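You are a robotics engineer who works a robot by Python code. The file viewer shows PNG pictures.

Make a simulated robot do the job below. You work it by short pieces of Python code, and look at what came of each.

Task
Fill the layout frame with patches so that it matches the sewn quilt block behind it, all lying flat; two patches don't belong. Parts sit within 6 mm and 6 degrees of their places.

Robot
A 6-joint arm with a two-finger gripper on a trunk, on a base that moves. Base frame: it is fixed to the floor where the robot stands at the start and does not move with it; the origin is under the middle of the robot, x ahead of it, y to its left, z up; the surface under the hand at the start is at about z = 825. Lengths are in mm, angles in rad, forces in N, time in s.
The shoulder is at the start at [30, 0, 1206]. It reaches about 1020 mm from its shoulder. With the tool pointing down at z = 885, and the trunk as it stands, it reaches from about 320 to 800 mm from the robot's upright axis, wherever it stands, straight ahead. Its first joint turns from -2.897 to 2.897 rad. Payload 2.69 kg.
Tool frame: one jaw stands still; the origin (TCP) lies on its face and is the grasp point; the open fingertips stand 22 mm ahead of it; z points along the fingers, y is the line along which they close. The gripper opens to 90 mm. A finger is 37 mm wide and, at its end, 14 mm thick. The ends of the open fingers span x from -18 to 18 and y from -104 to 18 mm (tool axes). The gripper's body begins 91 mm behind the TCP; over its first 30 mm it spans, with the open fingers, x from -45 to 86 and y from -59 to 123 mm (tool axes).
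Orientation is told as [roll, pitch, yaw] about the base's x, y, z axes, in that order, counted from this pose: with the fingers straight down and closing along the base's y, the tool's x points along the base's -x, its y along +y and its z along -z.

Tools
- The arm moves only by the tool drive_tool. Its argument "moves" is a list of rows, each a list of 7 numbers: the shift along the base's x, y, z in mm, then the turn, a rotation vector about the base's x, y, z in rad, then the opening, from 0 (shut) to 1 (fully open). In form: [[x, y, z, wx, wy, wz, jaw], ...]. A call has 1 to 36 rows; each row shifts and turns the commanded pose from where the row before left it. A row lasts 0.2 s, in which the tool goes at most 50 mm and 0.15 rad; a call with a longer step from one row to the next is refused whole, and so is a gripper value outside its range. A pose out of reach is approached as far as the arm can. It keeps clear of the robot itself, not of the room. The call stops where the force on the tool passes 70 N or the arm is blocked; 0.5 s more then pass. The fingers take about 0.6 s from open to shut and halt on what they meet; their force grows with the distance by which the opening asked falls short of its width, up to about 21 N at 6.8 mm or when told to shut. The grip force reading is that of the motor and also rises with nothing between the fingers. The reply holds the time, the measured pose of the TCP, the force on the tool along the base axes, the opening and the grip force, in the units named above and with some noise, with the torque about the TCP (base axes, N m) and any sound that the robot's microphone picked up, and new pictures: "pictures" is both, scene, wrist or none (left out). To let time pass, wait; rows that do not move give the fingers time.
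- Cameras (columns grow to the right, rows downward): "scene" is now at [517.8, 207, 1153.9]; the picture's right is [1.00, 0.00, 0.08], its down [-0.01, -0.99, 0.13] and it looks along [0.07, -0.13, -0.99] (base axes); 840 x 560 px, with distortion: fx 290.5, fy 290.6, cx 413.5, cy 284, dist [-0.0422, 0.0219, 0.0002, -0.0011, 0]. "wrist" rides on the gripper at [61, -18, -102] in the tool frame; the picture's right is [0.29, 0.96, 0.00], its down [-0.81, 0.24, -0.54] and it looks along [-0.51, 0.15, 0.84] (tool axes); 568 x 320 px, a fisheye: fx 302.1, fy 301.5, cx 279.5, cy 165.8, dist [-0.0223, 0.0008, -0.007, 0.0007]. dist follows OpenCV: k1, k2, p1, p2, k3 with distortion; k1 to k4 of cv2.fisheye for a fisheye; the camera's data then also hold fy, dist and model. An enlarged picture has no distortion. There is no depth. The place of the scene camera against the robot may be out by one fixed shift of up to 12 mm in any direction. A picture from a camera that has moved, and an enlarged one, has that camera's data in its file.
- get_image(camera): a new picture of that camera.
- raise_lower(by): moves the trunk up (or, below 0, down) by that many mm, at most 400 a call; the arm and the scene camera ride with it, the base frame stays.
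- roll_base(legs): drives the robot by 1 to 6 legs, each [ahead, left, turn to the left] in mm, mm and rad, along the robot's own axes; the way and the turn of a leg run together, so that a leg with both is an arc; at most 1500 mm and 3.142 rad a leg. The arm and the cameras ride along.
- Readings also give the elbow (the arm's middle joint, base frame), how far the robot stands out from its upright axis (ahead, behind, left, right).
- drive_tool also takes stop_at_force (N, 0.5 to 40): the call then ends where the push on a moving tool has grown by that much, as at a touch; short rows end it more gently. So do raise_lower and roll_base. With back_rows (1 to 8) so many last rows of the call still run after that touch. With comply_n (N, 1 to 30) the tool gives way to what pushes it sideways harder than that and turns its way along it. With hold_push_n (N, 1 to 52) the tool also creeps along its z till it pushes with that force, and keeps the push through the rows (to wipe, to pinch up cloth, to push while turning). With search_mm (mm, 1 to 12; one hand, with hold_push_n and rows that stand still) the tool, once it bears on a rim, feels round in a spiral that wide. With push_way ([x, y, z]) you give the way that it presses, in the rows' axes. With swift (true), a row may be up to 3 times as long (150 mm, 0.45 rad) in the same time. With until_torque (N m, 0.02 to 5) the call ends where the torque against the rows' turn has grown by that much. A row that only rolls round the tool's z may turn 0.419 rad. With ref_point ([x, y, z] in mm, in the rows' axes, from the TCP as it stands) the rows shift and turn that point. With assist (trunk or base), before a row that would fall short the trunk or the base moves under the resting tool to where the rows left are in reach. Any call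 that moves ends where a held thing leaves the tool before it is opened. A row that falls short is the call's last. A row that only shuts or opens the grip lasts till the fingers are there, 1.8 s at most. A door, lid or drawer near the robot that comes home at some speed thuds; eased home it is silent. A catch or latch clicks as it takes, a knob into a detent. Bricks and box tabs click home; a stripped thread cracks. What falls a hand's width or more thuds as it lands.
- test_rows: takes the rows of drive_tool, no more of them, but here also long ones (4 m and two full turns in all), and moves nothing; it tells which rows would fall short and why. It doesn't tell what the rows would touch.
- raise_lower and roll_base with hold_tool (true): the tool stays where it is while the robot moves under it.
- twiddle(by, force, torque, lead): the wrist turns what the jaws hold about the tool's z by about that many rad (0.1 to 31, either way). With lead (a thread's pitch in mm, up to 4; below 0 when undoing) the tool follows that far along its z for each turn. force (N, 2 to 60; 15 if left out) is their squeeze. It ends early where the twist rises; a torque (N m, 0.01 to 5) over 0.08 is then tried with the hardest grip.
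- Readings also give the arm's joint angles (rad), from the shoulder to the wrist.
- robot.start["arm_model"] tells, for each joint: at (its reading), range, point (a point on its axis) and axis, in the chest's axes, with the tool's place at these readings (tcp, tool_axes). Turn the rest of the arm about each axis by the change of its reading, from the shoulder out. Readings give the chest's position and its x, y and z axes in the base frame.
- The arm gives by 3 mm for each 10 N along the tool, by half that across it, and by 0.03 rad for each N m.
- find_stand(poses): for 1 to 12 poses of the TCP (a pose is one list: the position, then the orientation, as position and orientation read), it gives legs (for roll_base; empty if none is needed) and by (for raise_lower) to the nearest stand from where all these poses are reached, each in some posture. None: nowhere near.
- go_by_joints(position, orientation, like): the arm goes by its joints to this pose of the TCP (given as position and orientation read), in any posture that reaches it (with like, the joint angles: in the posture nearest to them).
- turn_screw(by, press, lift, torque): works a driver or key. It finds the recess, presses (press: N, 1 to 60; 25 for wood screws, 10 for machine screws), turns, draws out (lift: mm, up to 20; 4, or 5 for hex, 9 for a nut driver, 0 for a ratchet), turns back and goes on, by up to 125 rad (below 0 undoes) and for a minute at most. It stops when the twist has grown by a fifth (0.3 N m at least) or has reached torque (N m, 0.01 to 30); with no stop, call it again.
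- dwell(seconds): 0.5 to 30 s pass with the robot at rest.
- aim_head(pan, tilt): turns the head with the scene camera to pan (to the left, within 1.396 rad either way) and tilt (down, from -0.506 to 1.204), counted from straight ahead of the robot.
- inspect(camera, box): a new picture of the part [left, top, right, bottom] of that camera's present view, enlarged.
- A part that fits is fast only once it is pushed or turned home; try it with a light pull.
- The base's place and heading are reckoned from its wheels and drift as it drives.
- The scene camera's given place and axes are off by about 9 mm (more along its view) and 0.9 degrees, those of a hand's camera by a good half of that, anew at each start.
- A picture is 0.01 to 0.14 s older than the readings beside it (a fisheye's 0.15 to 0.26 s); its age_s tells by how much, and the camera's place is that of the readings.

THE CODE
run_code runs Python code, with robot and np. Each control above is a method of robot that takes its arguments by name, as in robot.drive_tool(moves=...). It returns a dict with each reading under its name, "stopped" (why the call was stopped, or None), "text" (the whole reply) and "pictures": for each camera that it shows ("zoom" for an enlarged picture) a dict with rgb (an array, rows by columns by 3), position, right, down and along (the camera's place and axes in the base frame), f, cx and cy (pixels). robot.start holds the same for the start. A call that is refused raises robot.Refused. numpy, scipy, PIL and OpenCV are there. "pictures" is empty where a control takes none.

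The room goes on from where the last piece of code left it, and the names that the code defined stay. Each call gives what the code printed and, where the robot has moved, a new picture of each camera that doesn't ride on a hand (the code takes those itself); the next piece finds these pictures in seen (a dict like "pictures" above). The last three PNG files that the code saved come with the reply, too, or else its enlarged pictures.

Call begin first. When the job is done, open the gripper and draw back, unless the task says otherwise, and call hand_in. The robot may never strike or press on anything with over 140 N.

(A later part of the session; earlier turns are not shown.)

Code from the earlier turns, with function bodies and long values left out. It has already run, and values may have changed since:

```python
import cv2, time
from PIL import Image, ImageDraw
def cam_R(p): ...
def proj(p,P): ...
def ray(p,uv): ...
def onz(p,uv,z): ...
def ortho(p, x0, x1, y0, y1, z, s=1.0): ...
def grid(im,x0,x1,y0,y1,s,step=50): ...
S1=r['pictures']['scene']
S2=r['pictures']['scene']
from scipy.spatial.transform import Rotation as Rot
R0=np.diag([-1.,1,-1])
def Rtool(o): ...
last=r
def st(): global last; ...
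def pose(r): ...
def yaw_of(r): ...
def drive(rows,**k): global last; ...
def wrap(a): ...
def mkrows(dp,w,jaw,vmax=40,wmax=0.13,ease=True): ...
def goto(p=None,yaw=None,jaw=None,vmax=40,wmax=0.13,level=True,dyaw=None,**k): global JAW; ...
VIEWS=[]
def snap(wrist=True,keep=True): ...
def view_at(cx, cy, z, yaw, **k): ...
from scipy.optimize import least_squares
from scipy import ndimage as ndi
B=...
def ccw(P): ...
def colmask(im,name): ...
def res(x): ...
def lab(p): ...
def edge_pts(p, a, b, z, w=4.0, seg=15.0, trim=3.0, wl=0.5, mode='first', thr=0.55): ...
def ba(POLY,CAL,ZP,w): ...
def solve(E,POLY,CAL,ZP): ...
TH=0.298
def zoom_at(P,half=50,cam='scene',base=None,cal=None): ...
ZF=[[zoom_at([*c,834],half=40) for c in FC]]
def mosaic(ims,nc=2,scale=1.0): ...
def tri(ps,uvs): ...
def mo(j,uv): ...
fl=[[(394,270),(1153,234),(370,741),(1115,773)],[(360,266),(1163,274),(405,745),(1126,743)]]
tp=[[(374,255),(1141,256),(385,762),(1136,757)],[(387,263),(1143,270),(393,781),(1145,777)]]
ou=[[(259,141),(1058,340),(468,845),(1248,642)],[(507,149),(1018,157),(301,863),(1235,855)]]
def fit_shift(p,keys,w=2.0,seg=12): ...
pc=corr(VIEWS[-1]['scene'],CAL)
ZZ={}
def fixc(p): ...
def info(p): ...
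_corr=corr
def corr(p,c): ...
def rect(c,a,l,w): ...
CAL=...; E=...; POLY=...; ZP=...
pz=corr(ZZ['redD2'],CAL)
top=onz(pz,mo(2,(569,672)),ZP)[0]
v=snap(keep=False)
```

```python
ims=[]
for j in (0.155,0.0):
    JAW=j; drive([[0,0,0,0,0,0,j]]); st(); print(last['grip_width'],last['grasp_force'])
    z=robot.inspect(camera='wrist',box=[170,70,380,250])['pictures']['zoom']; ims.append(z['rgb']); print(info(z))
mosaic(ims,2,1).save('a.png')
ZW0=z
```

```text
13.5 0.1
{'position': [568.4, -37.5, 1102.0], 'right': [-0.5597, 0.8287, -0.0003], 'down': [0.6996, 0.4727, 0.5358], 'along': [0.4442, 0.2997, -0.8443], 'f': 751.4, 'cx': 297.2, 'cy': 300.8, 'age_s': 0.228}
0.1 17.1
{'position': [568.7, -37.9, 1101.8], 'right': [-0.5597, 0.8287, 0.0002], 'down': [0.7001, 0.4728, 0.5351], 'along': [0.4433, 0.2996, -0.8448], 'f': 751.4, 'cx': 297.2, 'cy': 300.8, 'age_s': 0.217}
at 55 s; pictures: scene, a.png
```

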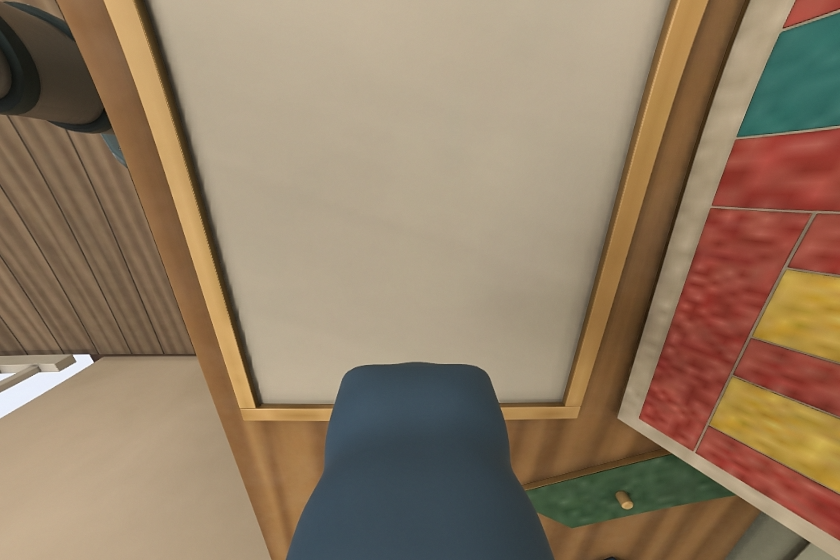

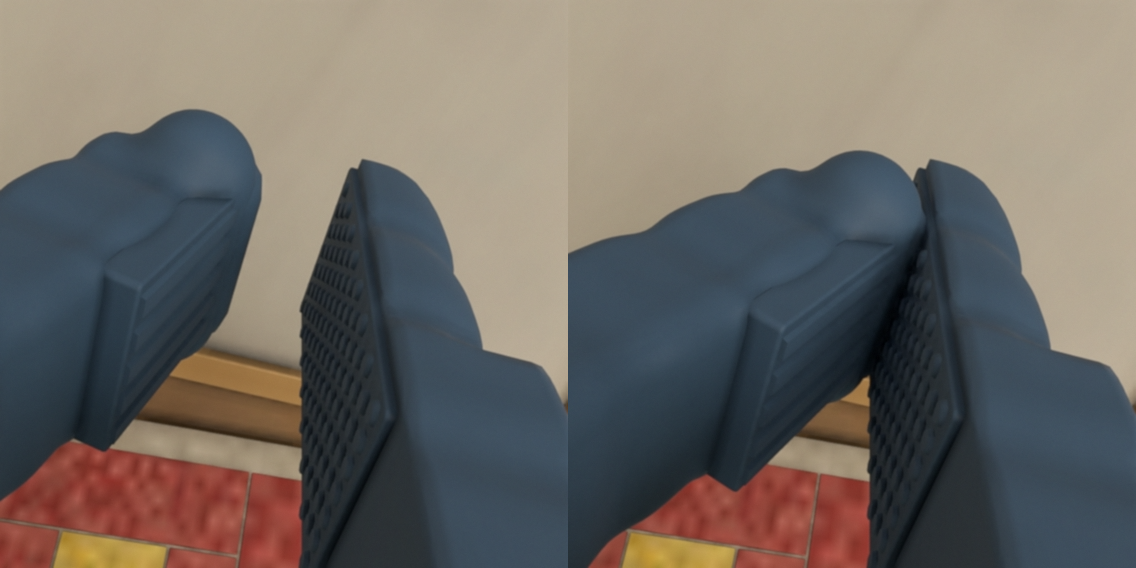

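```python
JAW=0.25
_snap=snap
def snap(wrist=False,keep=True):
    v=_snap(wrist,keep); fixc(v['scene'])
    if wrist: fixc(v['wrist'])
    return v
N0=len(VIEWS)
for P,y in (([640,-250,960],TH),([680,-330,940],TH-0.8),([660,-300,980],TH+1.2),([600,-60,1000],TH),([560,150,980],TH-1.0),([560,330,960],TH),([600,380,930],TH+1.0),([520,420,950],TH-1.4),([500,380,900],TH-0.4)):
    goto(P,y); v=snap(wrist=True)
    Rt=Rtool(v['ori']); p=v['scene']
    print(np.round(Rt.T@(p['position']-v['pos']),2), np.round(Rot.from_matrix(Rt.T@cam_R(p).T@np.diag([-1,-1,1])).as_rotvec(),4),v['head'])
def view_res(i):
    v=VIEWS[i]; p=corr(v['scene'],CAL); rows=[];bb=[]
    for e in E:
        if e[0]!=i: continue
        P=POLY[e[1]]; a=P[e[2]]; b=P[(e[2]+1)%len(P)]; t=(b-a)/np.linalg.norm(b-a); n=np.array([t[1],-t[0]])
        W=onz(p,e[3],ZP)[0,:2]; rows.append(n); bb.append((W-a)@n)
    if len(bb)<5: return
    rows=np.array(rows); bb=np.array(bb)
    so=least_squares(lambda x:rows@x-bb,[0,0],loss='cauchy',f_scale=0.2)
    print(i,len(bb),so.x.round(2),np.median(np.abs(so.fun)).round(3),v['head'])
E=ba(POLY,CAL,ZP,2.0)
for i in range(N0,len(VIEWS)): view_res(i)
```

```text
[  0.79  68.35 -47.13] [0.3972 0.0007 0.0007] [0.002, 0.398]
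[ -0.64  68.3  -47.63] [ 0.3993  0.0025 -0.0018] [0.002, 0.398]
[ -0.65  68.48 -46.93] [0.3995 0.0012 0.0009] [0.002, 0.398]
[ -0.63  67.26 -47.14] [ 0.3979  0.0012 -0.0005] [0.002, 0.398]
[ -0.42  68.93 -48.49] [ 3.983e-01 -1.000e-04  4.000e-04] [0.002, 0.398]
[ 4.000e-02  6.789e+01 -4.685e+01] [ 0.3971 -0.0009  0.0015] [0.002, 0.398]
[  0.63  68.91 -48.28] [ 0.3985  0.0012 -0.0007] [0.002, 0.398]
[  1.22  67.89 -47.08] [ 3.974e-01 -0.000e+00 -1.000e-04] [0.002, 0.398]
[ -0.33  68.54 -46.86] [ 0.3977  0.0009 -0.0008] [0.002, 0.398]
11 79 [-0.05  0.2 ] 0.235 [0.002, 0.398]
12 58 [0.05 0.  ] 0.167 [0.002, 0.398]
13 83 [-0.14  0.01] 0.183 [0.002, 0.398]
14 64 [-0.22  0.36] 0.35 [0.002, 0.398]
15 25 [-0.01  0.15] 0.101 [0.002, 0.398]
16 45 [-0.11  0.23] 0.09 [0.002, 0.398]
17 63 [-0.14  0.03] 0.118 [0.002, 0.398]
18 63 [0.1  0.14] 0.07 [0.002, 0.398]
19 44 [0.   0.15] 0.096 [0.002, 0.398]
at 87 s; pictures: scene
```

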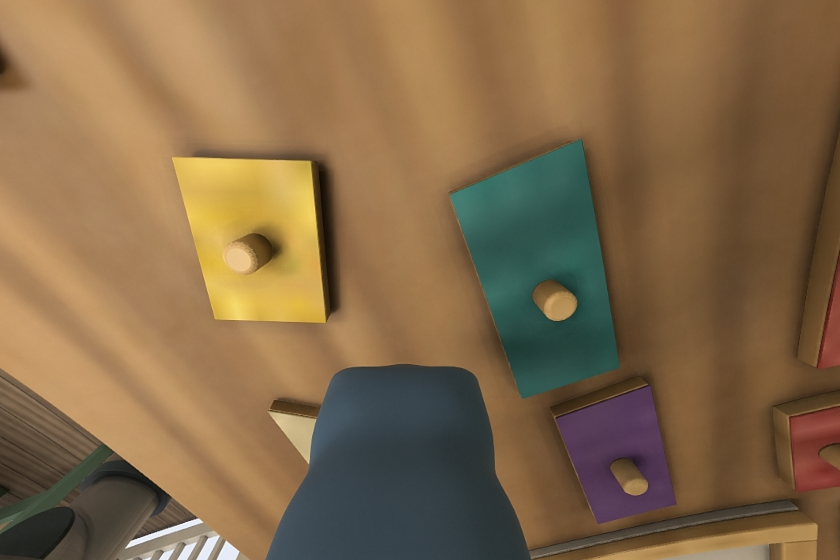

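```python
ims=[]
for v in VIEWS[N0:]:
    im=v['scene']['rgb']; ims.append(im[330:560,260:580])
    m=(im[...,2].astype(int)-im[...,0])>12
    L,n=ndi.label(m); mm=L==L[520,410]
    print([ (np.where(mm[r_])[0].min(),np.where(mm[r_])[0].max()) for r_ in (400,450,550)], np.where(mm[:,410])[0].min(),v['ori'].round(3),v['q'])
mosaic(ims,3,1.3).save('a.png')
mosaic([v['wrist']['rgb'] for v in VIEWS[N0:]],3,0.9).save('b.png')
```

```text
[(np.int64(321), np.int64(491)), (np.int64(326), np.int64(490)), (np.int64(290), np.int64(540))] 367 [0.001 0.003 0.303] [0.389, 0.932, 0.0, 1.356, 0.0, 0.853, -0.691]
[(np.int64(0), np.int64(839)), (np.int64(0), np.int64(839)), (np.int64(0), np.int64(839))] 0 [ 0.004 -0.003 -0.507] [0.473, 1.129, 0.0, 0.995, 0.003, 1.012, 0.03]
[(np.int64(376), np.int64(516)), (np.int64(369), np.int64(536)), (np.int64(357), np.int64(583))] 383 [ 1.000e-03 -5.000e-03  1.495e+00] [0.447, 0.988, 0.0, 1.166, 0.005, 0.984, -1.944]
[(np.int64(337), np.int64(490)), (np.int64(326), np.int64(488)), (np.int64(290), np.int64(537))] 367 [-0.008  0.004  0.303] [0.099, 0.689, 0.0, 1.728, -0.014, 0.721, -0.393]
[(np.int64(0), np.int64(839)), (np.int64(0), np.int64(839)), (np.int64(0), np.int64(839))] 0 [ 0.006  0.    -0.705] [-0.269, 0.684, 0.0, 1.803, 0.003, 0.644, 0.972]
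[(np.int64(337), np.int64(489)), (np.int64(326), np.int64(487)), (np.int64(289), np.int64(536))] 367 [-0.008  0.007  0.3  ] [-0.559, 0.864, 0.0, 1.504, -0.009, 0.775, 0.265]
[(np.int64(368), np.int64(516)), (np.int64(360), np.int64(534)), (np.int64(341), np.int64(583))] 378 [ 0.009 -0.003  1.295] [-0.583, 1.031, 0.0, 1.236, 0.01, 0.874, -0.719]
[(np.int64(0), np.int64(839)), (np.int64(0), np.int64(839)), (np.int64(0), np.int64(839))] 0 [-0.007 -0.004 -1.095] [-0.714, 0.909, 0.0, 1.428, -0.005, 0.806, 1.813]
[(np.int64(325), np.int64(467)), (np.int64(312), np.int64(441)), (np.int64(271), np.int64(483))] 374 [ 0.002  0.002 -0.108] [-0.681, 0.92, 0.0, 1.592, 0.005, 0.625, 0.784]
at 87 s; pictures: a.png, b.png
```

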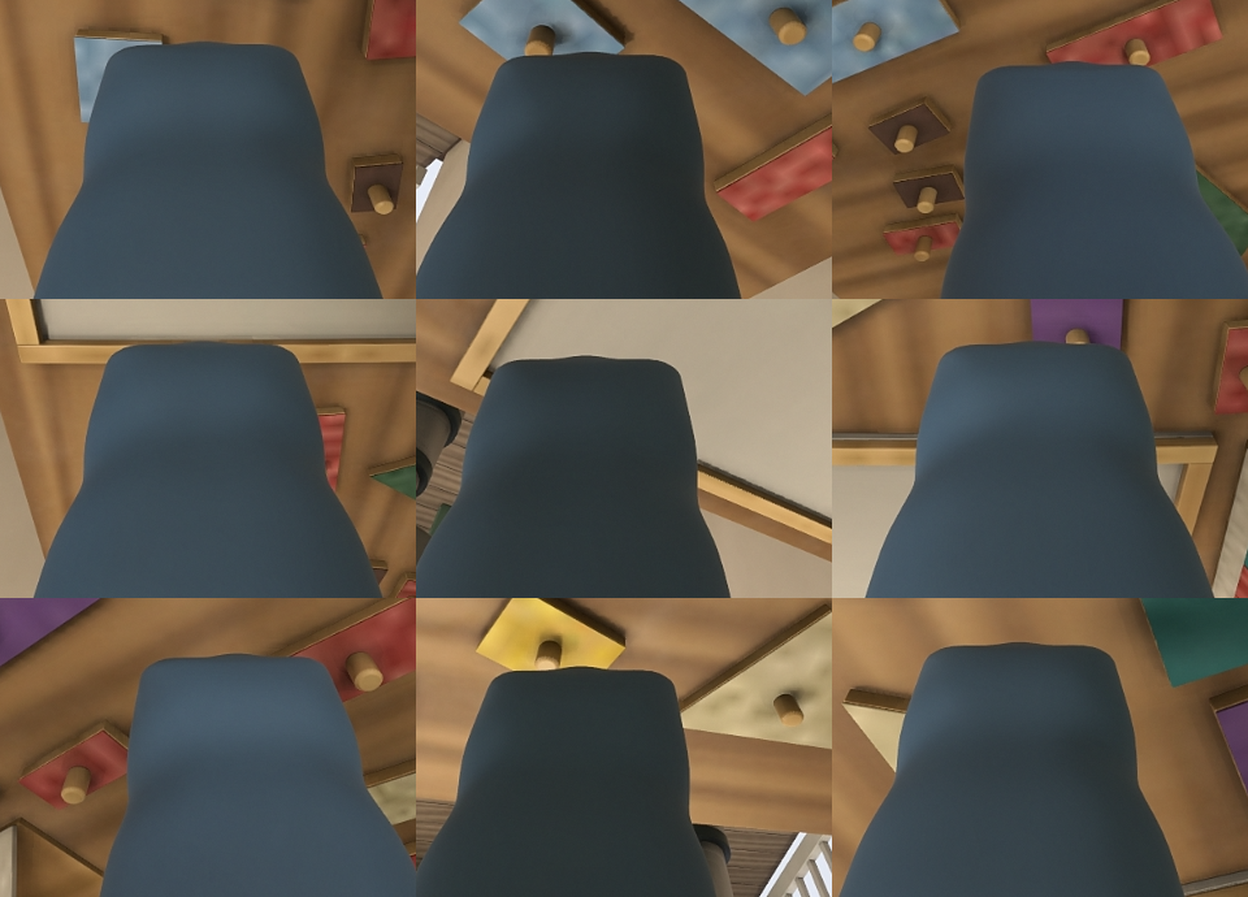

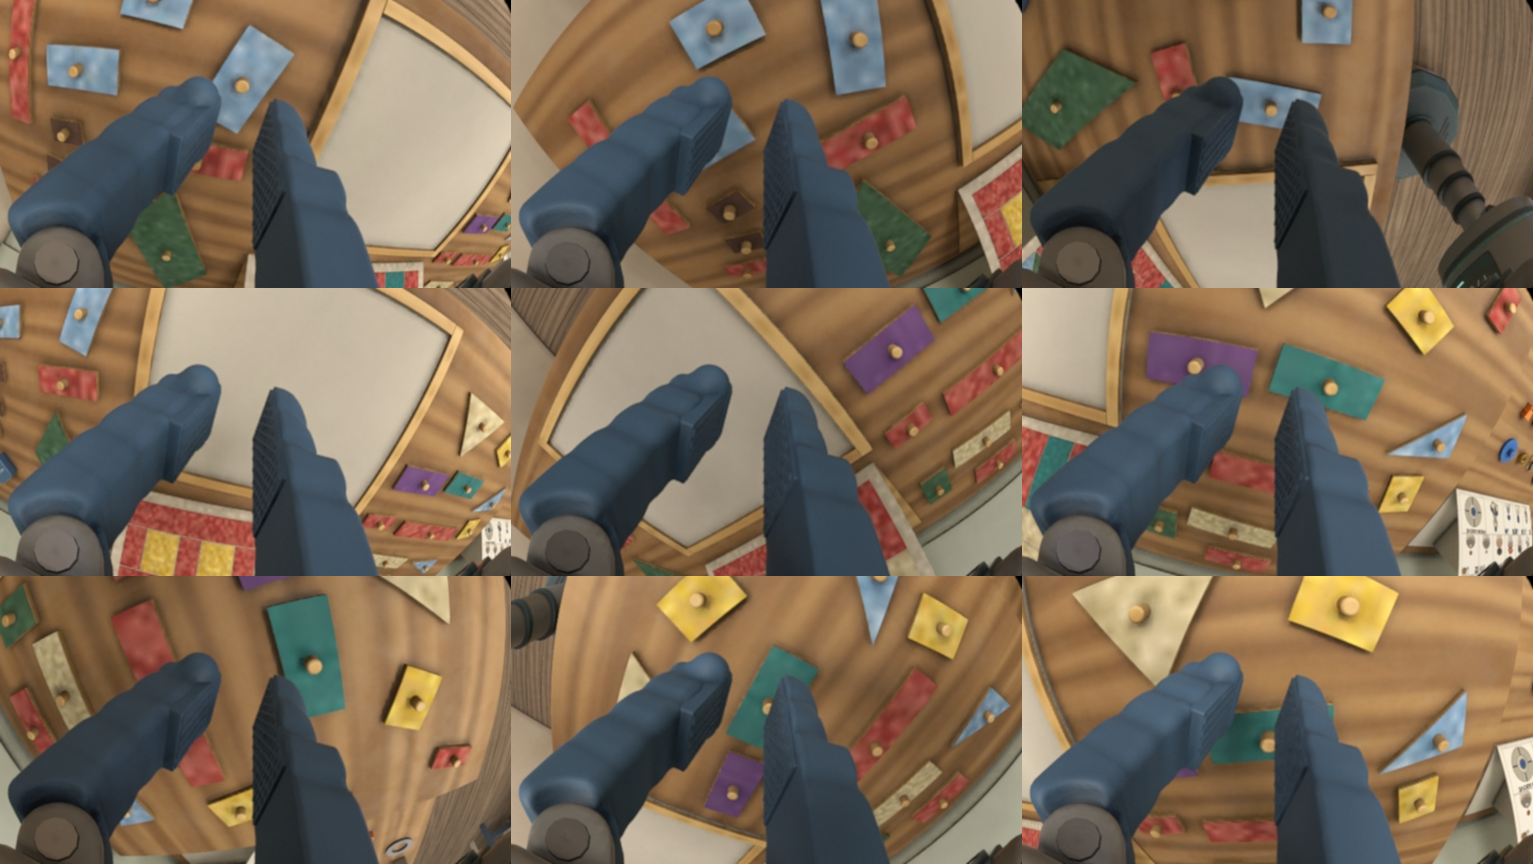

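```python
def finger_mask_scene(uv):
    return (uv[1]>350)&(np.abs(uv[0]-415)<115+(uv[1]-350)*0.35)
def ba(POLY,CAL,ZP,w):
    E=[]
    for i,v in enumerate(VIEWS):
        lab(v['scene']); p=corr(v['scene'],CAL)
        for k,P in POLY.items():
            uv=proj(p,np.c_[P,np.full(len(P),ZP)])
            if uv.min()<5 or uv[:,0].max()>835 or uv[:,1].max()>555: continue
            for e in range(len(P)):
                for q,g in edge_pts(p,P[e],P[(e+1)%len(P)],ZP,w=w,seg=25):
                    u=proj(p,[*q,ZP])
                    if i>=N0 and finger_mask_scene(u): continue
                    E.append((i,k,e,u))
    return E
def solve(E,POLY,CAL,ZP):
    ks=list(POLY); off={}; n=0
    for k in ks: off[k]=n; n+=len(POLY[k])
    vi=np.array([e[0] for e in E]); ia=np.array([off[e[1]]+e[2] for e in E]); ib=np.array([off[e[1]]+(e[2]+1)%len(POLY[e[1]]) for e in E])
    Rc=np.zeros((len(E),3))
    for i,v in enumerate(VIEWS):
        m=vi==i
        if m.any(): Rc[m]=ray(v['scene'],np.array([e[3] for e in E])[m])@cam_R(v['scene']).T
    RR=np.array([cam_R(v['scene']).T for v in VIEWS])[vi]; PP=np.array([v['scene']['position'] for v in VIEWS])[vi]
    V0=np.concatenate([POLY[k] for k in ks])
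    def f(x):
        d=np.einsum('nij,nj->ni',RR,Rc@Rot.from_rotvec(x[3:6]).as_matrix().T); o=PP+RR@x[:3]
        t=(x[6]-o[:,2])/d[:,2]; W=o[:,:2]+d[:,:2]*t[:,None]
        V=x[7:].reshape(-1,2); a=V[ia]; b=V[ib]; tt=(b-a)/np.linalg.norm(b-a,axis=1)[:,None]
        return np.r_[((W-a)[:,0]*tt[:,1]-(W-a)[:,1]*tt[:,0])*250/t,(x[2]-8)/50,(V-V0).ravel()/100]
    so=least_squares(f,np.r_[CAL,ZP,V0.ravel()],loss='cauchy',f_scale=0.25,x_scale='jac',max_nfev=40)
    V=so.x[7:].reshape(-1,2)
    return {k:V[off[k]:off[k]+len(POLY[k])] for k in ks},so.x[:6],so.x[6],so.fun[:len(E)]
for w in (2.0,1.5):
    E=ba(POLY,CAL,ZP,w); POLY,CAL,ZP,rs=solve(E,POLY,CAL,ZP)
    print(len(E),CAL,ZP,np.median(np.abs(rs)))
for i in range(len(VIEWS)): view_res(i)
for k,P in POLY.items():
    print(k,P.mean(0).round(1),np.linalg.norm(np.roll(P,-1,0)-P,axis=1).round(2))
```

```text
1514 [-9.27719927e-01  2.55639357e-01  9.40521674e+00 -7.44944509e-03
  7.88216426e-03  3.35169726e-03] 833.0408484302045 0.04091720959673485
1513 [-9.28187992e-01  2.57306340e-01  9.40287733e+00 -7.44632465e-03
  7.88586158e-03  3.35405374e-03] 833.0433950510862 0.04118461935131094
0 137 [ 0.01 -0.  ] 0.091 [0.002, 0.133]
1 107 [ 0.02 -0.06] 0.155 [0.002, 0.133]
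2 141 [ 0.04 -0.08] 0.054 [0.002, 0.133]
3 141 [-0.01  0.06] 0.036 [0.002, 0.133]
4 113 [ 0.03 -0.06] 0.033 [0.002, 0.133]
5 131 [-0.02  0.02] 0.034 [0.002, 0.133]
6 133 [-0.02 -0.  ] 0.04 [0.002, 0.133]
7 119 [ 0.03 -0.01] 0.03 [0.002, 0.133]
8 97 [-0.02 -0.01] 0.037 [0.002, 0.133]
9 12 [-0.07  0.02] 0.137 [0.002, 0.133]
10 44 [-0.01 -0.03] 0.091 [0.002, 0.133]
11 40 [-0.02  0.02] 0.041 [0.002, 0.398]
12 46 [-0.03 -0.02] 0.042 [0.002, 0.398]
13 52 [0.03 0.01] 0.03 [0.002, 0.398]
14 19 [-0.26  0.07] 0.058 [0.002, 0.398]
15 25 [-0.08  0.06] 0.066 [0.002, 0.398]
16 39 [-0.03  0.03] 0.036 [0.002, 0.398]
17 36 [ 0.01 -0.01] 0.032 [0.002, 0.398]
18 50 [-0.03  0.04] 0.043 [0.002, 0.398]
19 31 [ 0.03 -0.02] 0.04 [0.002, 0.398]
redD1 [858.3 460. ] [103.31  39.9  103.38  39.95]
greenX [845.  324.1] [47.67 63.68 47.36 63.66]
creamS [788.1 417. ] [127.29  39.37 127.34  39.48]
blueT1 [758.2 577.5] [ 95.72 115.05  63.71]
redL1 [673.1 434.1] [191.28  39.52 191.47  39.42]
redS1 [707.2 281.8] [63.49 31.5  63.49 31.46]
yel1 [612.  567.2] [47.44 63.62 47.29 63.55]
purple [604.  277.3] [103.44  47.37 103.46  47.35]
teal [554.  389.2] [103.59  47.46 103.58  47.43]
blueT2 [529.6 542. ] [114.13  94.94  63.29]
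yel2 [442.8 420.2] [63.26 47.39 63.37 47.19]
creamT [467.5 286.1] [126.82 114.26 114.23]
redS2 [346.4 496.6] [31.55 63.43 31.39 63.11]
green [ 934.9 -203.7] [115.17 191.21 115.94 190.77]
redS3 [ 941.3 -409.7] [64.1  32.27 64.63 32.34]
brown1 [ 880.2 -395. ] [47.87 32.17 48.99 31.91]
brown2 [ 814.1 -396.7] [47.84 31.65 47.97 31.14]
redD2 [ 753.8 -242.5] [103.65  39.6  103.67  39.56]
blueA [ 728.4 -401.6] [95.88 47.54 95.82 47.43]
redL2 [ 750.2 -499.2] [ 40.1  191.36  40.31 191.49]
blueB [ 656.7 -247.4] [47.49 95.52 47.52 95.47]
blueC [ 626.5 -355.3] [63.52 47.47 63.47 47.33]
at 87 s; pictures: none, as the robot has not moved
```

```python
def mean_mount(vs,cam):
    t=np.mean([Rtool(v['ori']).T@(v[cam]['position']-v['pos']) for v in vs],0)
    R=Rot.from_matrix([Rtool(v['ori']).T@cam_R(v[cam]).T for v in vs]).mean().as_matrix()
    return t,R
M_old=mean_mount(VIEWS[:N0],'scene'); M_new=mean_mount(VIEWS[N0:],'scene'); MW=mean_mount(VIEWS,'wrist')
def orthon(R):
    U,_,Vt=np.linalg.svd(R); return U@Vt
def tool_from_cam(p,M=None):
    t,R=M or M_new
    Rt=orthon(cam_R(p).T)@R.T
    return np.asarray(p['position'])-Rt@t,Rt
def wcam(pw,tp,Rt,c,s):
    # wrist picture placed in map coordinates
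    fixc(pw); q=dict(pw); q['position']=tp-s+Rt@(MW[0]+c[:3])
    R2=(Rt@MW[1]@Rot.from_rotvec(c[3:6]).as_matrix()).T
    q['right'],q['down'],q['along']=R2; return q
TP=[tool_from_cam(v['scene'],M_old if i<N0 else M_new) for i,v in enumerate(VIEWS)]
mk=np.zeros((320,568),np.uint8)
cv2.fillPoly(mk,[np.int32([(0,215),(100,130),(190,75),(250,75),(255,130),(240,190),(200,230),(130,320),(0,320)]),np.int32([(295,100),(330,100),(390,180),(435,320),(272,320),(272,160)])],1)
mko=np.zeros((320,568),np.uint8)
cv2.fillPoly(mko,[np.int32([(0,130),(30,60),(95,55),(100,200),(130,320),(0,320)]),np.int32([(295,100),(330,100),(390,180),(435,320),(272,320),(272,160)])],1)
SH=np.array([3.8,-8.2,0]); WC=np.zeros(6)
def wobs(w,vs):
    E=[]
    for i in vs:
        v=VIEWS[i]
        if 'wrist' not in v: continue
        lab(v['wrist']); p=wcam(v['wrist'],*TP[i],WC,SH); m=mko if i<N0 else mk
        for k,P in POLY.items():
            if k in('redS3','brown1','brown2','creamS','creamT'): continue
            if np.linalg.norm(np.r_[P.mean(0),ZP]-p['position'])>420: continue
            for e in range(len(P)):
                for q,g in edge_pts(p,P[e],P[(e+1)%len(P)],ZP,w=w,seg=25,trim=6):
                    u=proj(p,[*q,ZP])
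                    if m[int(u[1]),int(u[0])] or g<2: continue
                    E.append((i,k,e,u))
    return E
def wsolve(E):
    vi=np.array([e[0] for e in E]); U=np.array([e[3] for e in E])
    a=np.array([POLY[e[1]][e[2]] for e in E]); b=np.array([POLY[e[1]][(e[2]+1)%len(POLY[e[1]])] for e in E]); tt=(b-a)/np.linalg.norm(b-a,axis=1)[:,None]
    def f(x):
        W=np.zeros((len(E),3)); D=np.zeros(len(E))
        for i in set(vi):
            p=wcam(VIEWS[i]['wrist'],*TP[i],x[:6],np.array([x[6],x[7],SH[2]])); W[vi==i]=onz(p,U[vi==i],ZP); D[vi==i]=np.linalg.norm(W[vi==i]-p['position'],axis=1)
        return (((W[:,:2]-a)[:,0]*tt[:,1]-(W[:,:2]-a)[:,1]*tt[:,0])-x[8])*250/D
    so=least_squares(f,np.r_[WC,SH[:2],0],loss='cauchy',f_scale=0.4,x_scale='jac')
    return so
for w in (9,6,3.5,2.5):
    Ew=wobs(w,range(len(VIEWS))); so=wsolve(Ew); WC=so.x[:6]; SH[:2]=so.x[6:8]
    print(len(Ew),so.x.round(4),np.median(np.abs(so.fun)))
vi=np.array([e[0] for e in Ew])
print([(i,round(float(np.median(np.abs(so.fun[vi==i]))),2)) for i in set(vi)])
print(M_new,MW)
```

```text
506 [-1.3640e-01 -3.8338e+00 -7.2003e+00  4.4000e-03 -4.9000e-03  9.0000e-04
  2.2828e+00 -6.4763e+00  2.2750e-01] 0.17317857329521263
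578 [-6.1000e-03 -3.7122e+00 -7.3591e+00  4.3000e-03 -5.5000e-03  8.0000e-04
  2.2640e+00 -6.4523e+00  2.1350e-01] 0.16728266490096616
572 [ 3.7000e-03 -3.7018e+00 -7.3507e+00  4.3000e-03 -5.6000e-03  8.0000e-04
  2.2680e+00 -6.4485e+00  2.1270e-01] 0.1676127931360351
573 [ 4.5000e-03 -3.7040e+00 -7.3489e+00  4.3000e-03 -5.6000e-03  8.0000e-04
  2.2672e+00 -6.4495e+00  2.1280e-01] 0.16733557614240038
[(np.int64(3), 0.18), (np.int64(4), 0.16), (np.int64(5), 0.13), (np.int64(6), 0.19), (np.int64(7), 0.16), (np.int64(8), 0.22), (np.int64(9), 0.37), (np.int64(11), 0.15), (np.int64(12), 0.14), (np.int64(13), 0.25), (np.int64(14), 0.15), (np.int64(15), 0.13), (np.int64(16), 0.17), (np.int64(17), 0.2), (np.int64(18), 0.15), (np.int64(19), 0.18)]
(array([ 2.05889953e-04,  6.82836479e+01, -4.73764966e+01]), array([[-9.99999718e-01, -2.12843638e-04,  7.19825725e-04],
       [-8.28498724e-05, -9.21801394e-01, -3.87662460e-01],
       [ 7.46047846e-04, -3.87662411e-01,  9.21801117e-01]])) (array([  61.06365551,  -18.30123118, -102.2129134 ]), array([[ 2.88448660e-01, -8.08220955e-01, -5.13396784e-01],
       [ 9.57495320e-01,  2.43639594e-01,  1.54410037e-01],
       [ 2.86356355e-04, -5.36114387e-01,  8.44145297e-01]]))
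at 87 s; pictures: none, as the robot has not moved
```

```python
def look(wrist=False):
    v=snap(wrist=wrist,keep=False)
    tp,Rt=tool_from_cam(v['scene'])
    v['tp_raw']=tp; v['tp']=tp-SH; v['Rt']=Rt
    v['sc']=corr(v['scene'],CAL)
    if wrist: v['wc']=wcam(v['wrist'],tp,Rt,WC,SH)
    v['rpy']=Rot.from_matrix(Rt@R0).as_euler('xyz')
    SAMP.append((Rtool(v['ori']).T@(v['scene']['position']-v['pos']),Rtool(v['ori']).T@cam_R(v['scene']).T))
    return v
SAMP=[(Rtool(v['ori']).T@(v['scene']['position']-v['pos']),Rtool(v['ori']).T@cam_R(v['scene']).T) for v in VIEWS[N0:]]
goto([520,300,960],TH); goto([620,10,900],TH,jaw=0.25)
goto([620,10,868],TH,vmax=20)
for j in (0.25,0.16,0.03):
    JAW=j; drive([[0,0,0,0,0,0,j]]); st(); f0=np.array(last['mean force'])
    r=drive([[0,0,-1.0,0,0,0,j]]*28,stop_at_force=3)
    v=look(); print(j,last['grip_width'],last['position'],v['tp'].round(2),np.array(last['mean force'])-f0,last['ft_torque'])
    for i in range(3):
        drive([[0,0,0.4,0,0,0,j]]); v=look(); print('   ',v['tp'].round(2),(np.array(last['mean force'])-f0).round(2))
    drive([[0,0,5,0,0,0,j]])
```

```text
STOPPED: stopped in row 22: the force on the tool changed by as much as was asked; the commanded pose now lies on the row's line, as far along as the tool got
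0.25 22.1 [622.9, 8.4, 847.3] [619.07  15.35 847.17] [-0.26  0.19  1.47] [0.03, 0.0, 0.0]
    [619.06  15.25 847.17] [-0.4   0.6   1.21]
    [618.77  15.62 847.41] [-0.38  0.41  0.24]
    [618.78  15.72 847.51] [-0.47 -0.06  0.  ]
STOPPED: stopped in row 7: the force on the tool changed by as much as was asked; the commanded pose now lies on the row's line, as far along as the tool got
0.16 14.1 [620.8, 8.9, 847.2] [618.82  16.04 847.17] [-0.77 -0.31  0.93] [-0.01, 0.05, 0.02]
    [618.94  15.82 847.8 ] [-0.41  0.17 -0.22]
    [618.94  15.82 847.8 ] [ 0.15  0.02 -0.09]
    [618.93  15.62 848.5 ] [-0.62 -0.17 -0.25]
STOPPED: stopped in row 10: the force on the tool changed by as much as was asked; the commanded pose now lies on the row's line, as far along as the tool got
0.03 2.1 [621.3, 9.5, 847.9] [619.66  16.29 847.15] [-0.22  0.22  0.94] [0.01, 0.04, -0.01]
    [619.66  16.29 847.15] [0.1  0.42 1.  ]
    [618.6   15.78 847.78] [ 0.13 -0.71 -0.1 ]
    [618.4   16.58 848.59] [-0.04 -0.3  -0.25]
at 117 s; pictures: scene
```

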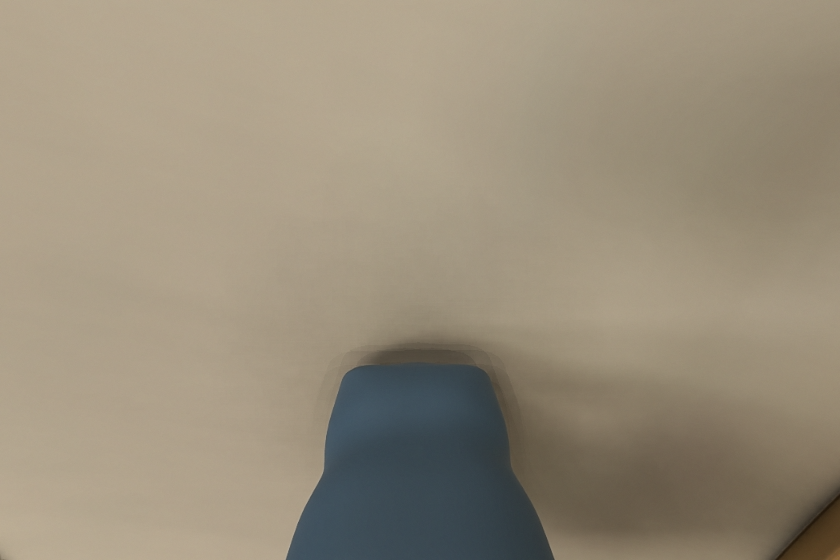

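```python
FR=np.array([[430.0,120.4],[525.6,-185.5],[802.0,-99.5],[706.0,207.0]]); FR=ccw(FR); ZFL=830.6
def zoomv(v,P,half=50):
    z=zoom_at(P,half,'scene',base=v['scene']); fixc(z); lab(z); return corr(z,CAL)
FE=[]; FV=[]
JAW=0.25
goto([620,10,900],TH)
for P,y in (([560,60,960],TH),([690,-70,960],TH),([600,-90,1000],TH+0.9),([660,60,1000],TH-0.9)):
    goto(P,y); v=look(); FV.append(v); p=v['sc']; lab(p)
    for e in range(4):
        for q,g in edge_pts(p,FR[e],FR[(e+1)%4],ZFL,w=2.0,seg=20,trim=8,wl=0.0,mode='max'):
            u=proj(p,[*q,ZFL])
            if not finger_mask_scene(u): FE.append((p,e,u,len(FV)-1))
def ffit(FE):
    def f(x):
        Pq=rect(x[:2],x[2],x[3],x[4]); out=[]
        for p,e,u,_ in FE:
            a=Pq[e]; b=Pq[(e+1)%4]; t=(b-a)/np.linalg.norm(b-a); W=onz(p,u,x[5])[0,:2]-a
            out.append(W[0]*t[1]-W[1]*t[0])
        return np.array(out)
    return least_squares(f,[616,10.6,0.303-np.pi/2,321,289,ZFL],loss='cauchy',f_scale=0.2,x_scale='jac')
so=ffit(FE); print(len(FE),so.x.round(4),so.x[2]+np.pi/2,np.median(np.abs(so.fun)))
for i in range(4):
    print([ (sum(m),np.median(so.fun[m]).round(2)) if sum(m) else None for m in [[f[1]==e and f[3]==i for f in FE] for e in range(4)]])
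```

```text
131 [616.      10.6     -1.2678 322.1976 289.     830.6   ] 0.30299999998554816 0.30488872416824364
[(10, np.float64(0.82)), (1, np.float64(0.36)), (15, np.float64(0.32)), (14, np.float64(0.35))]
[(7, np.float64(1.09)), (5, np.float64(0.04)), (9, np.float64(0.24)), None]
[(8, np.float64(1.39)), (8, np.float64(0.23)), (11, np.float64(0.62)), (7, np.float64(-0.07))]
[(6, np.float64(1.54)), (6, np.float64(0.29)), (15, np.float64(0.21)), (9, np.float64(-0.07))]
at 131 s; pictures: scene
```

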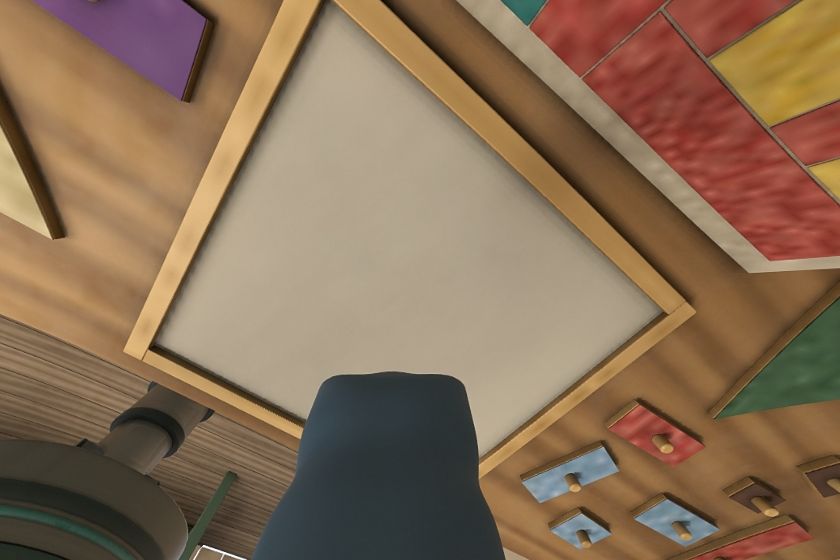

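```python
FR=rect([616,10.6],0.303-np.pi/2,321.5,289.5)   # BL,BR,TR,TL
print(FR)
ZL=[corr(z,CAL) for zz in ZF for z in zz]
for z in ZL: z.pop('_lab',None)
for P,y in (([545,30,930],TH),([700,-90,930],TH),([660,90,930],TH),([570,-120,930],TH)):
    goto(P,y); v=look()
    for e in range(4):
        for f in (0.2,0.5,0.8):
            m=FR[e]*(1-f)+FR[(e+1)%4]*f; u=proj(v['sc'],[*m,ZFL])
            if 50<u[0]<790 and 40<u[1]<520 and not finger_mask_scene(u+[0,30]) and np.linalg.norm(m-v['sc']['position'][:2])>60: ZL.append(zoomv(v,[*m,ZFL],42))
FE=[]
for i,p in enumerate(ZL):
    lab(p)
    for e in range(4):
        for q,g in edge_pts(p,FR[e],FR[(e+1)%4],ZFL,w=1.2,seg=8,trim=3,wl=0.3,mode='max'):
            FE.append((p,e,proj(p,[*q,ZFL]),i))
def ffit(FE):
    O=np.array([f[0]['position'] for f in FE]); D=np.array([ray(f[0],f[2])[0] for f in FE]); ee=np.array([f[1] for f in FE])
    def f(x):
        Pq=rect(x[:2]+[616,10.6],x[2]/150+0.303-np.pi/2,321+x[3],289+x[4]); a=Pq[ee]; b=Pq[(ee+1)%4]; t=(b-a)/np.linalg.norm(b-a,axis=1)[:,None]
        W=(O+D*((830.6+x[5]-O[:,2])/D[:,2])[:,None])[:,:2]-a
        return W[:,0]*t[:,1]-W[:,1]*t[:,0]
    return least_squares(f,np.zeros(6)+0.1,loss='soft_l1',f_scale=0.1)
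so=ffit(FE); print(len(FE),so.x.round(3),np.median(np.abs(so.fun)))
for i in range(len(ZL)):
    print(i,[ (e,int(sum(m)),float(np.median(so.fun[m]).round(2))) for e,m in enumerate([[f[1]==e and f[3]==i for f in FE] for e in range(4)]) if sum(m)])
```

```text
[[ 429.87862516  120.83592349]
 [ 525.80936472 -186.01834682]
 [ 802.12137484  -99.63592349]
 [ 706.19063528  207.21834682]]
174 [-0.29  -0.2    0.002  0.526  0.323  0.172] 0.05380523091203315
0 [(0, 3, 0.07), (3, 6, 0.02)]
1 [(0, 5, 0.03), (1, 7, -0.02)]
2 [(1, 7, -0.15), (2, 5, 0.01)]
3 [(2, 3, 0.02), (3, 6, 0.02)]
4 [(0, 6, -0.19), (3, 4, -0.08)]
5 [(0, 5, -0.22), (1, 3, 0.05)]
6 [(1, 5, -0.04), (2, 6, 0.3)]
7 [(2, 7, 0.05), (3, 5, 0.02)]
8 [(0, 3, -0.02)]
9 [(0, 7, -0.04)]
10 [(2, 10, -0.2)]
11 [(2, 7, -0.12)]
12 [(1, 8, -0.03)]
13 [(2, 5, 0.25)]
14 [(0, 8, 0.05)]
15 [(0, 12, -0.01)]
16 [(2, 4, 0.08)]
17 [(3, 5, -0.0)]
18 [(0, 5, 0.28)]
19 [(1, 9, 0.11)]
20 [(1, 8, 0.06)]
at 142 s; pictures: scene, 217_zoom.png, 218_zoom.png, 219_zoom.png
```

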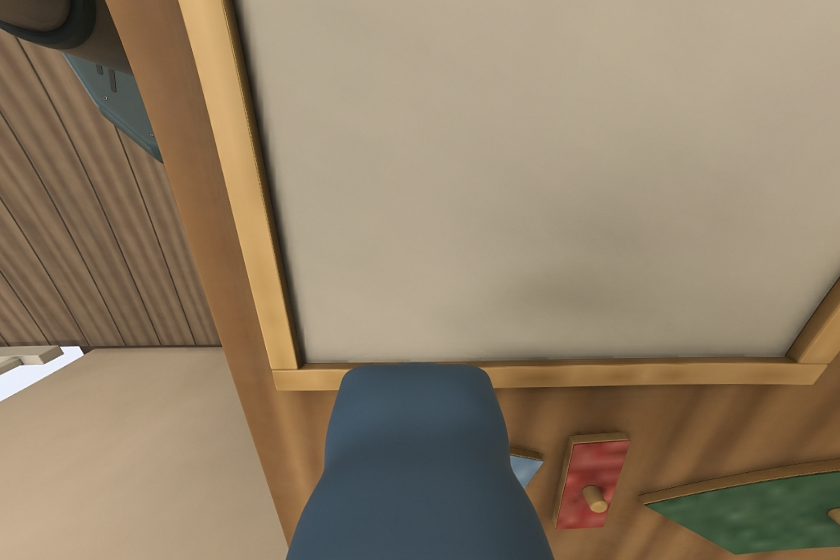

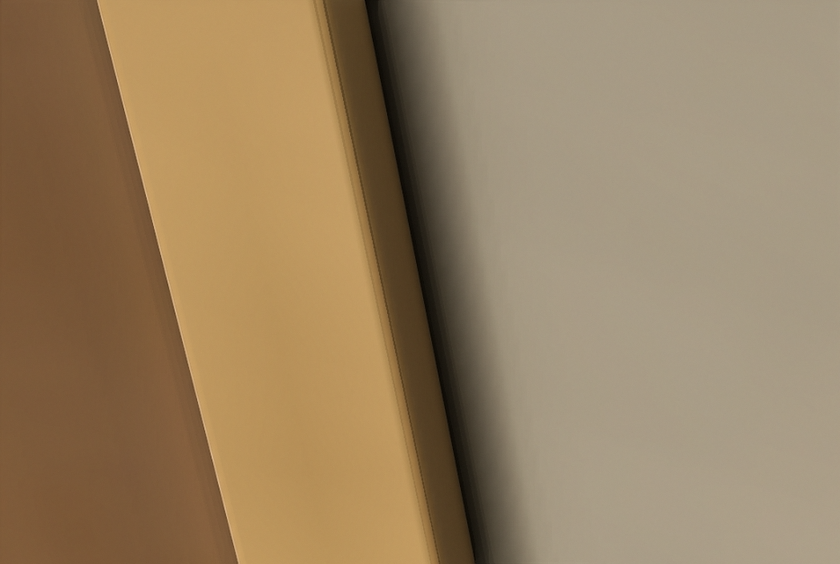

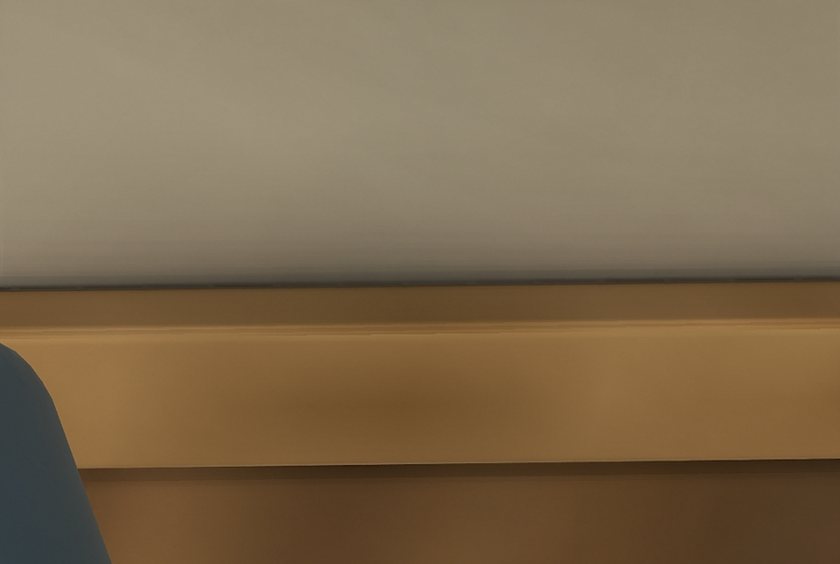

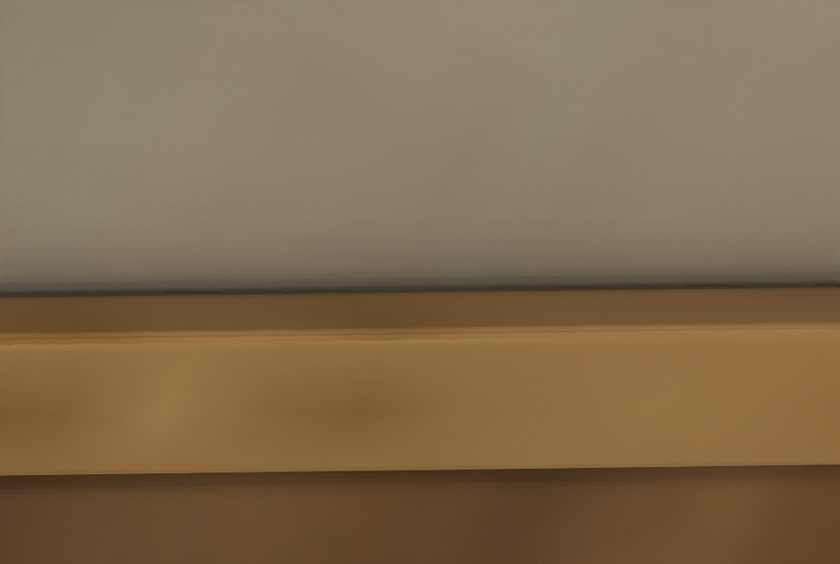

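```python
TH=0.303
FRAME=dict(c=np.array([615.71,10.40]),th=0.303,W=321.5,H=289.3)
ZFL=830.77; SH[2]=-5.6; WC[2]+=5.6
goto([500,0,950],TH)
goto([345,10,930],TH); v=look(wrist=True)
Image.fromarray(v['wrist']['rgb']).resize((1136,640)).save('w.png')
def cen(P):
    x,y=P[:,0],P[:,1]; c=x*np.roll(y,-1)-y*np.roll(x,-1); return np.array([((x+np.roll(x,-1))*c).sum(),((y+np.roll(y,-1))*c).sum()])/(3*c.sum())
eb=np.array([np.cos(TH),np.sin(TH)]); eu=np.array([-np.sin(TH),np.cos(TH)])
for k,P in POLY.items(): print(k,round(cen(P)@eb),round(cen(P)@eu))
print(robot.find_stand(poses=[[860,455,852,0,0,TH],[760,572,852,0,0,TH]])['text'])
for rr in (800,820,840,860,880,900): print(rr,robot.test_rows(moves=[[rr-345,0,-80,0,0,0,0.25]])['text'])
for rr in (330,310,290,270): print(rr,robot.test_rows(moves=[[rr-345,0,-80,0,0,0,0.25]])['text'])
```

```text
redD1 957 183
greenX 903 57
creamS 877 163
blueT1 896 325
redL1 772 213
redS1 759 58
yel1 753 359
purple 659 84
teal 645 206
blueT2 667 359
yel2 548 269
creamT 532 134
redS2 479 371
green 832 -473
redS3 776 -672
brown1 722 -640
brown2 659 -622
redD2 647 -456
blueA 575 -601
redL2 567 -700
blueB 553 -432
blueC 492 -526
legs: [[300.0, 75.0, 0.0]]
by: 100.0
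800 every row is in reach
820 would fall short: row 1 (row 1: the arm is stretched; short by 13.0 mm and 0.0 rad; no clear posture reaches the last pose from here; it does with the base 100.0 mm ahead and 0.0 to the left; it does with the tool turned by [0.157, -0.506, 0.0] rad about the base axes; with assist the robot looks for a place from which the rows are in reach)
840 would fall short: row 1 (row 1: the arm is stretched; short by 34.0 mm and 0.0 rad; no clear posture reaches the last pose from here; it does with the base 100.0 mm ahead and 0.0 to the left; it does with the tool turned by [0.157, -0.506, 0.0] rad about the base axes; with assist the robot looks for a place from which the rows are in reach)
860 would fall short: row 1 (row 1: the arm is stretched; short by 53.0 mm and 0.0 rad; no clear posture reaches the last pose from here; it does with the base 100.0 mm ahead and 0.0 to the left and the trunk moved by -150.0; with assist the robot looks for a place from which the rows are in reach)
880 would fall short: row 1 (row 1: the arm is stretched; short by 73.0 mm and 0.0 rad; no clear posture reaches the last pose from here; it does with the base 200.0 mm ahead and 0.0 to the left; with assist the robot looks for a place from which the rows are in reach)
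900 would fall short: row 1 (row 1: the arm is stretched; short by 94.0 mm and 0.0 rad; no clear posture reaches the last pose from here; it does with the base 200.0 mm ahead and 0.0 to the left; with assist the robot looks for a place from which the rows are in reach)
330 every row is in reach
310 every row is in reach
290 would fall short: row 1 (row 1: joint 3 at its end (1 is at the shoulder); short by 58.0 mm and 0.0 rad; the last pose is in reach with the trunk moved by 50.0 mm; with assist the robot looks for a place from which the rows are in reach)
270 would fall short: row 1 (row 1: joint 3 at its end (1 is at the shoulder); short by 81.0 mm and 0.0 rad; the last pose is in reach with the trunk moved by 100.0 mm; with assist the robot looks for a place from which the rows are in reach)
at 146 s; pictures: scene, w.png
```

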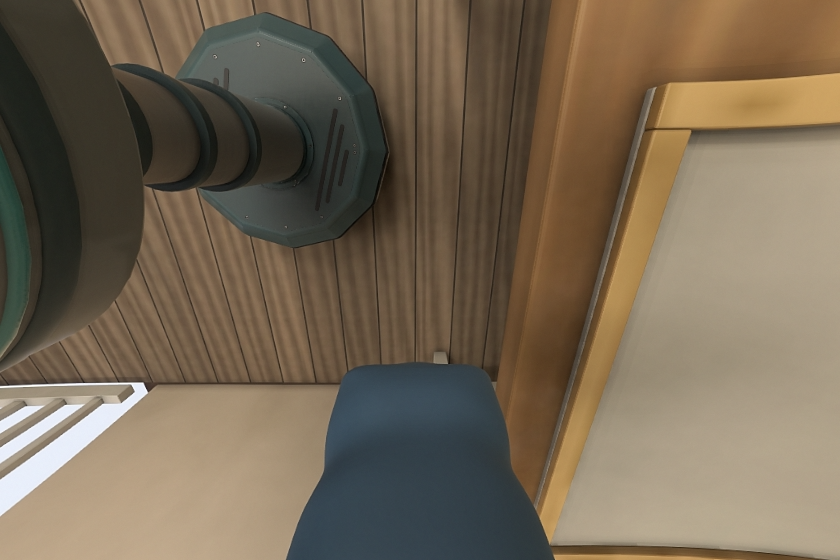

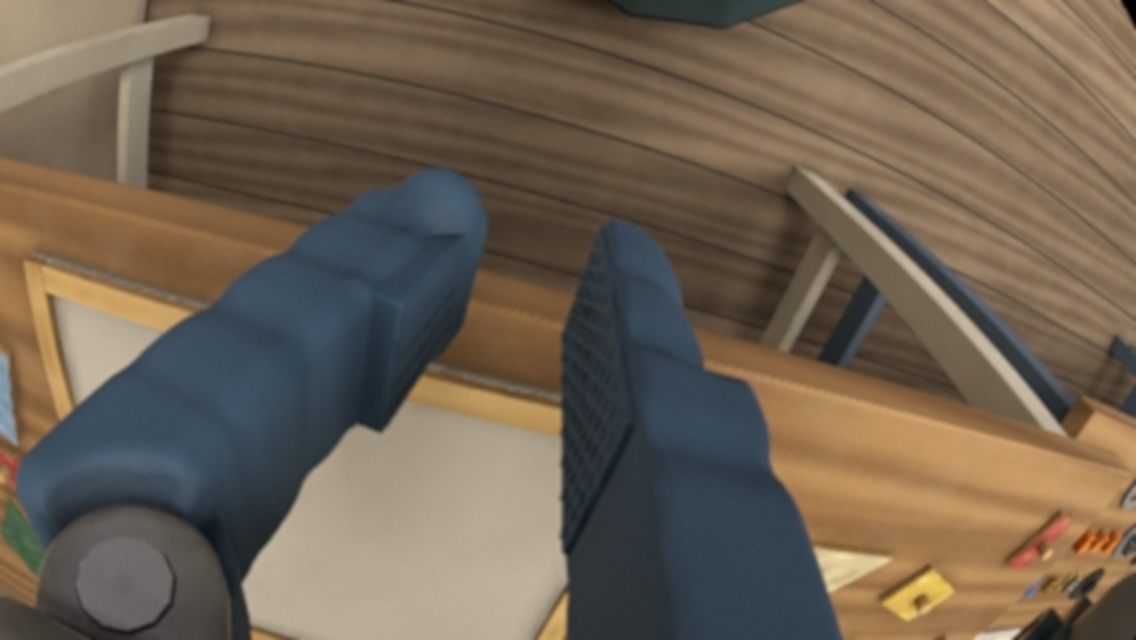

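```python
for uv in ((397,85),(102,14)):
    P=onz(v['wc'],uv,0)[0,:2]; print('leg',P@eb,P@eu)
# table edge
for uv in ((576,10),(520,380)):
    P=onz(v['sc'],uv,826.8)[0,:2]; print('edge',P@eb,P@eu)
# trunk: tangent rays
def axis_dist(p,uv):
    d=ray(p,uv)[0]; o=p['position'][:2]-[-3,-1]; t=-(o@d[:2])/(d[:2]@d[:2]); return np.linalg.norm(o+t*d[:2]).round(0), (p['position'][2]+t*d[2]).round(0)
for uv in ((20,270),(60,285),(100,310),(140,322),(200,305),(260,283)): print(uv,axis_dist(S1,uv))
for uv in ((30,272),(100,263),(170,272),(220,300)): print(uv,axis_dist(S2,uv))
X,e=tri([v['sc'],corr(S1,CAL)],[(145,190),(162,400)]); print(X,e)
```

```text
leg 431.0077205705386 397.210130821143
leg 448.6977534341267 -747.6085152372575
edge 394.2218027329221 27.613181080022535
edge 398.9349429055618 -152.6600756882442
(20, 270) (np.float64(175.0), np.float64(771.0))
(60, 285) (np.float64(150.0), np.float64(730.0))
(100, 310) (np.float64(102.0), np.float64(681.0))
(140, 322) (np.float64(64.0), np.float64(619.0))
(200, 305) (np.float64(65.0), np.float64(462.0))
(260, 283) (np.float64(82.0), np.float64(173.0))
(30, 272) (np.float64(177.0), np.float64(918.0))
(100, 263) (np.float64(184.0), np.float64(844.0))
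(170, 272) (np.float64(159.0), np.float64(715.0))
(220, 300) (np.float64(77.0), np.float64(572.0))
[218.45259518  27.55897352 836.75106086] [2.05, 2.05]
at 146 s; pictures: none, as the robot has not moved
```

```python
def base_to(v_,u_):
    global last
    tgt=v_*eb+u_*eu; b=last['robot x, y, heading']; d=Rot.from_euler('z',-b[2]).apply([*(tgt-b[:2]),0])
    last=robot.roll_base(legs=[[float(d[0]),float(d[1]),float(-b[2])]]); print(last['stopped'],last['robot x, y, heading'],last['position'])
goto([420,100,1000],TH)
base_to(110,-380)
v=look()
def overlay(p,polys,z=None,scale=1.5,col=(0,255,255)):
    I=Image.fromarray(p['rgb']).resize((int(p['rgb'].shape[1]*scale),int(p['rgb'].shape[0]*scale)),Image.LANCZOS); d=ImageDraw.Draw(I)
    for P in polys:
        P=np.asarray(P); 
        if P.shape[1]==2: P=np.c_[P,np.full(len(P),z)]
        for a,b in zip(P,np.roll(P,-1,0)):
            uv=(proj(p,a+(b-a)*np.linspace(0,1,12)[:,None])+.5)*scale-.5
            if uv.min()>-3000: d.line([tuple(x) for x in uv],fill=col)
    return I
def frame_poly(): return rect(FRAME['c'],FRAME['th']-np.pi/2,FRAME['W'],FRAME['H'])
overlay(v['sc'],list(POLY.values())+[np.c_[frame_poly(),np.full(4,ZFL)]],ZP).save('a.png')
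```

```text
None [215.7, -336.6, -0.002] [639.7, -240.8, 999.1]
at 152 s; pictures: scene, a.png
```

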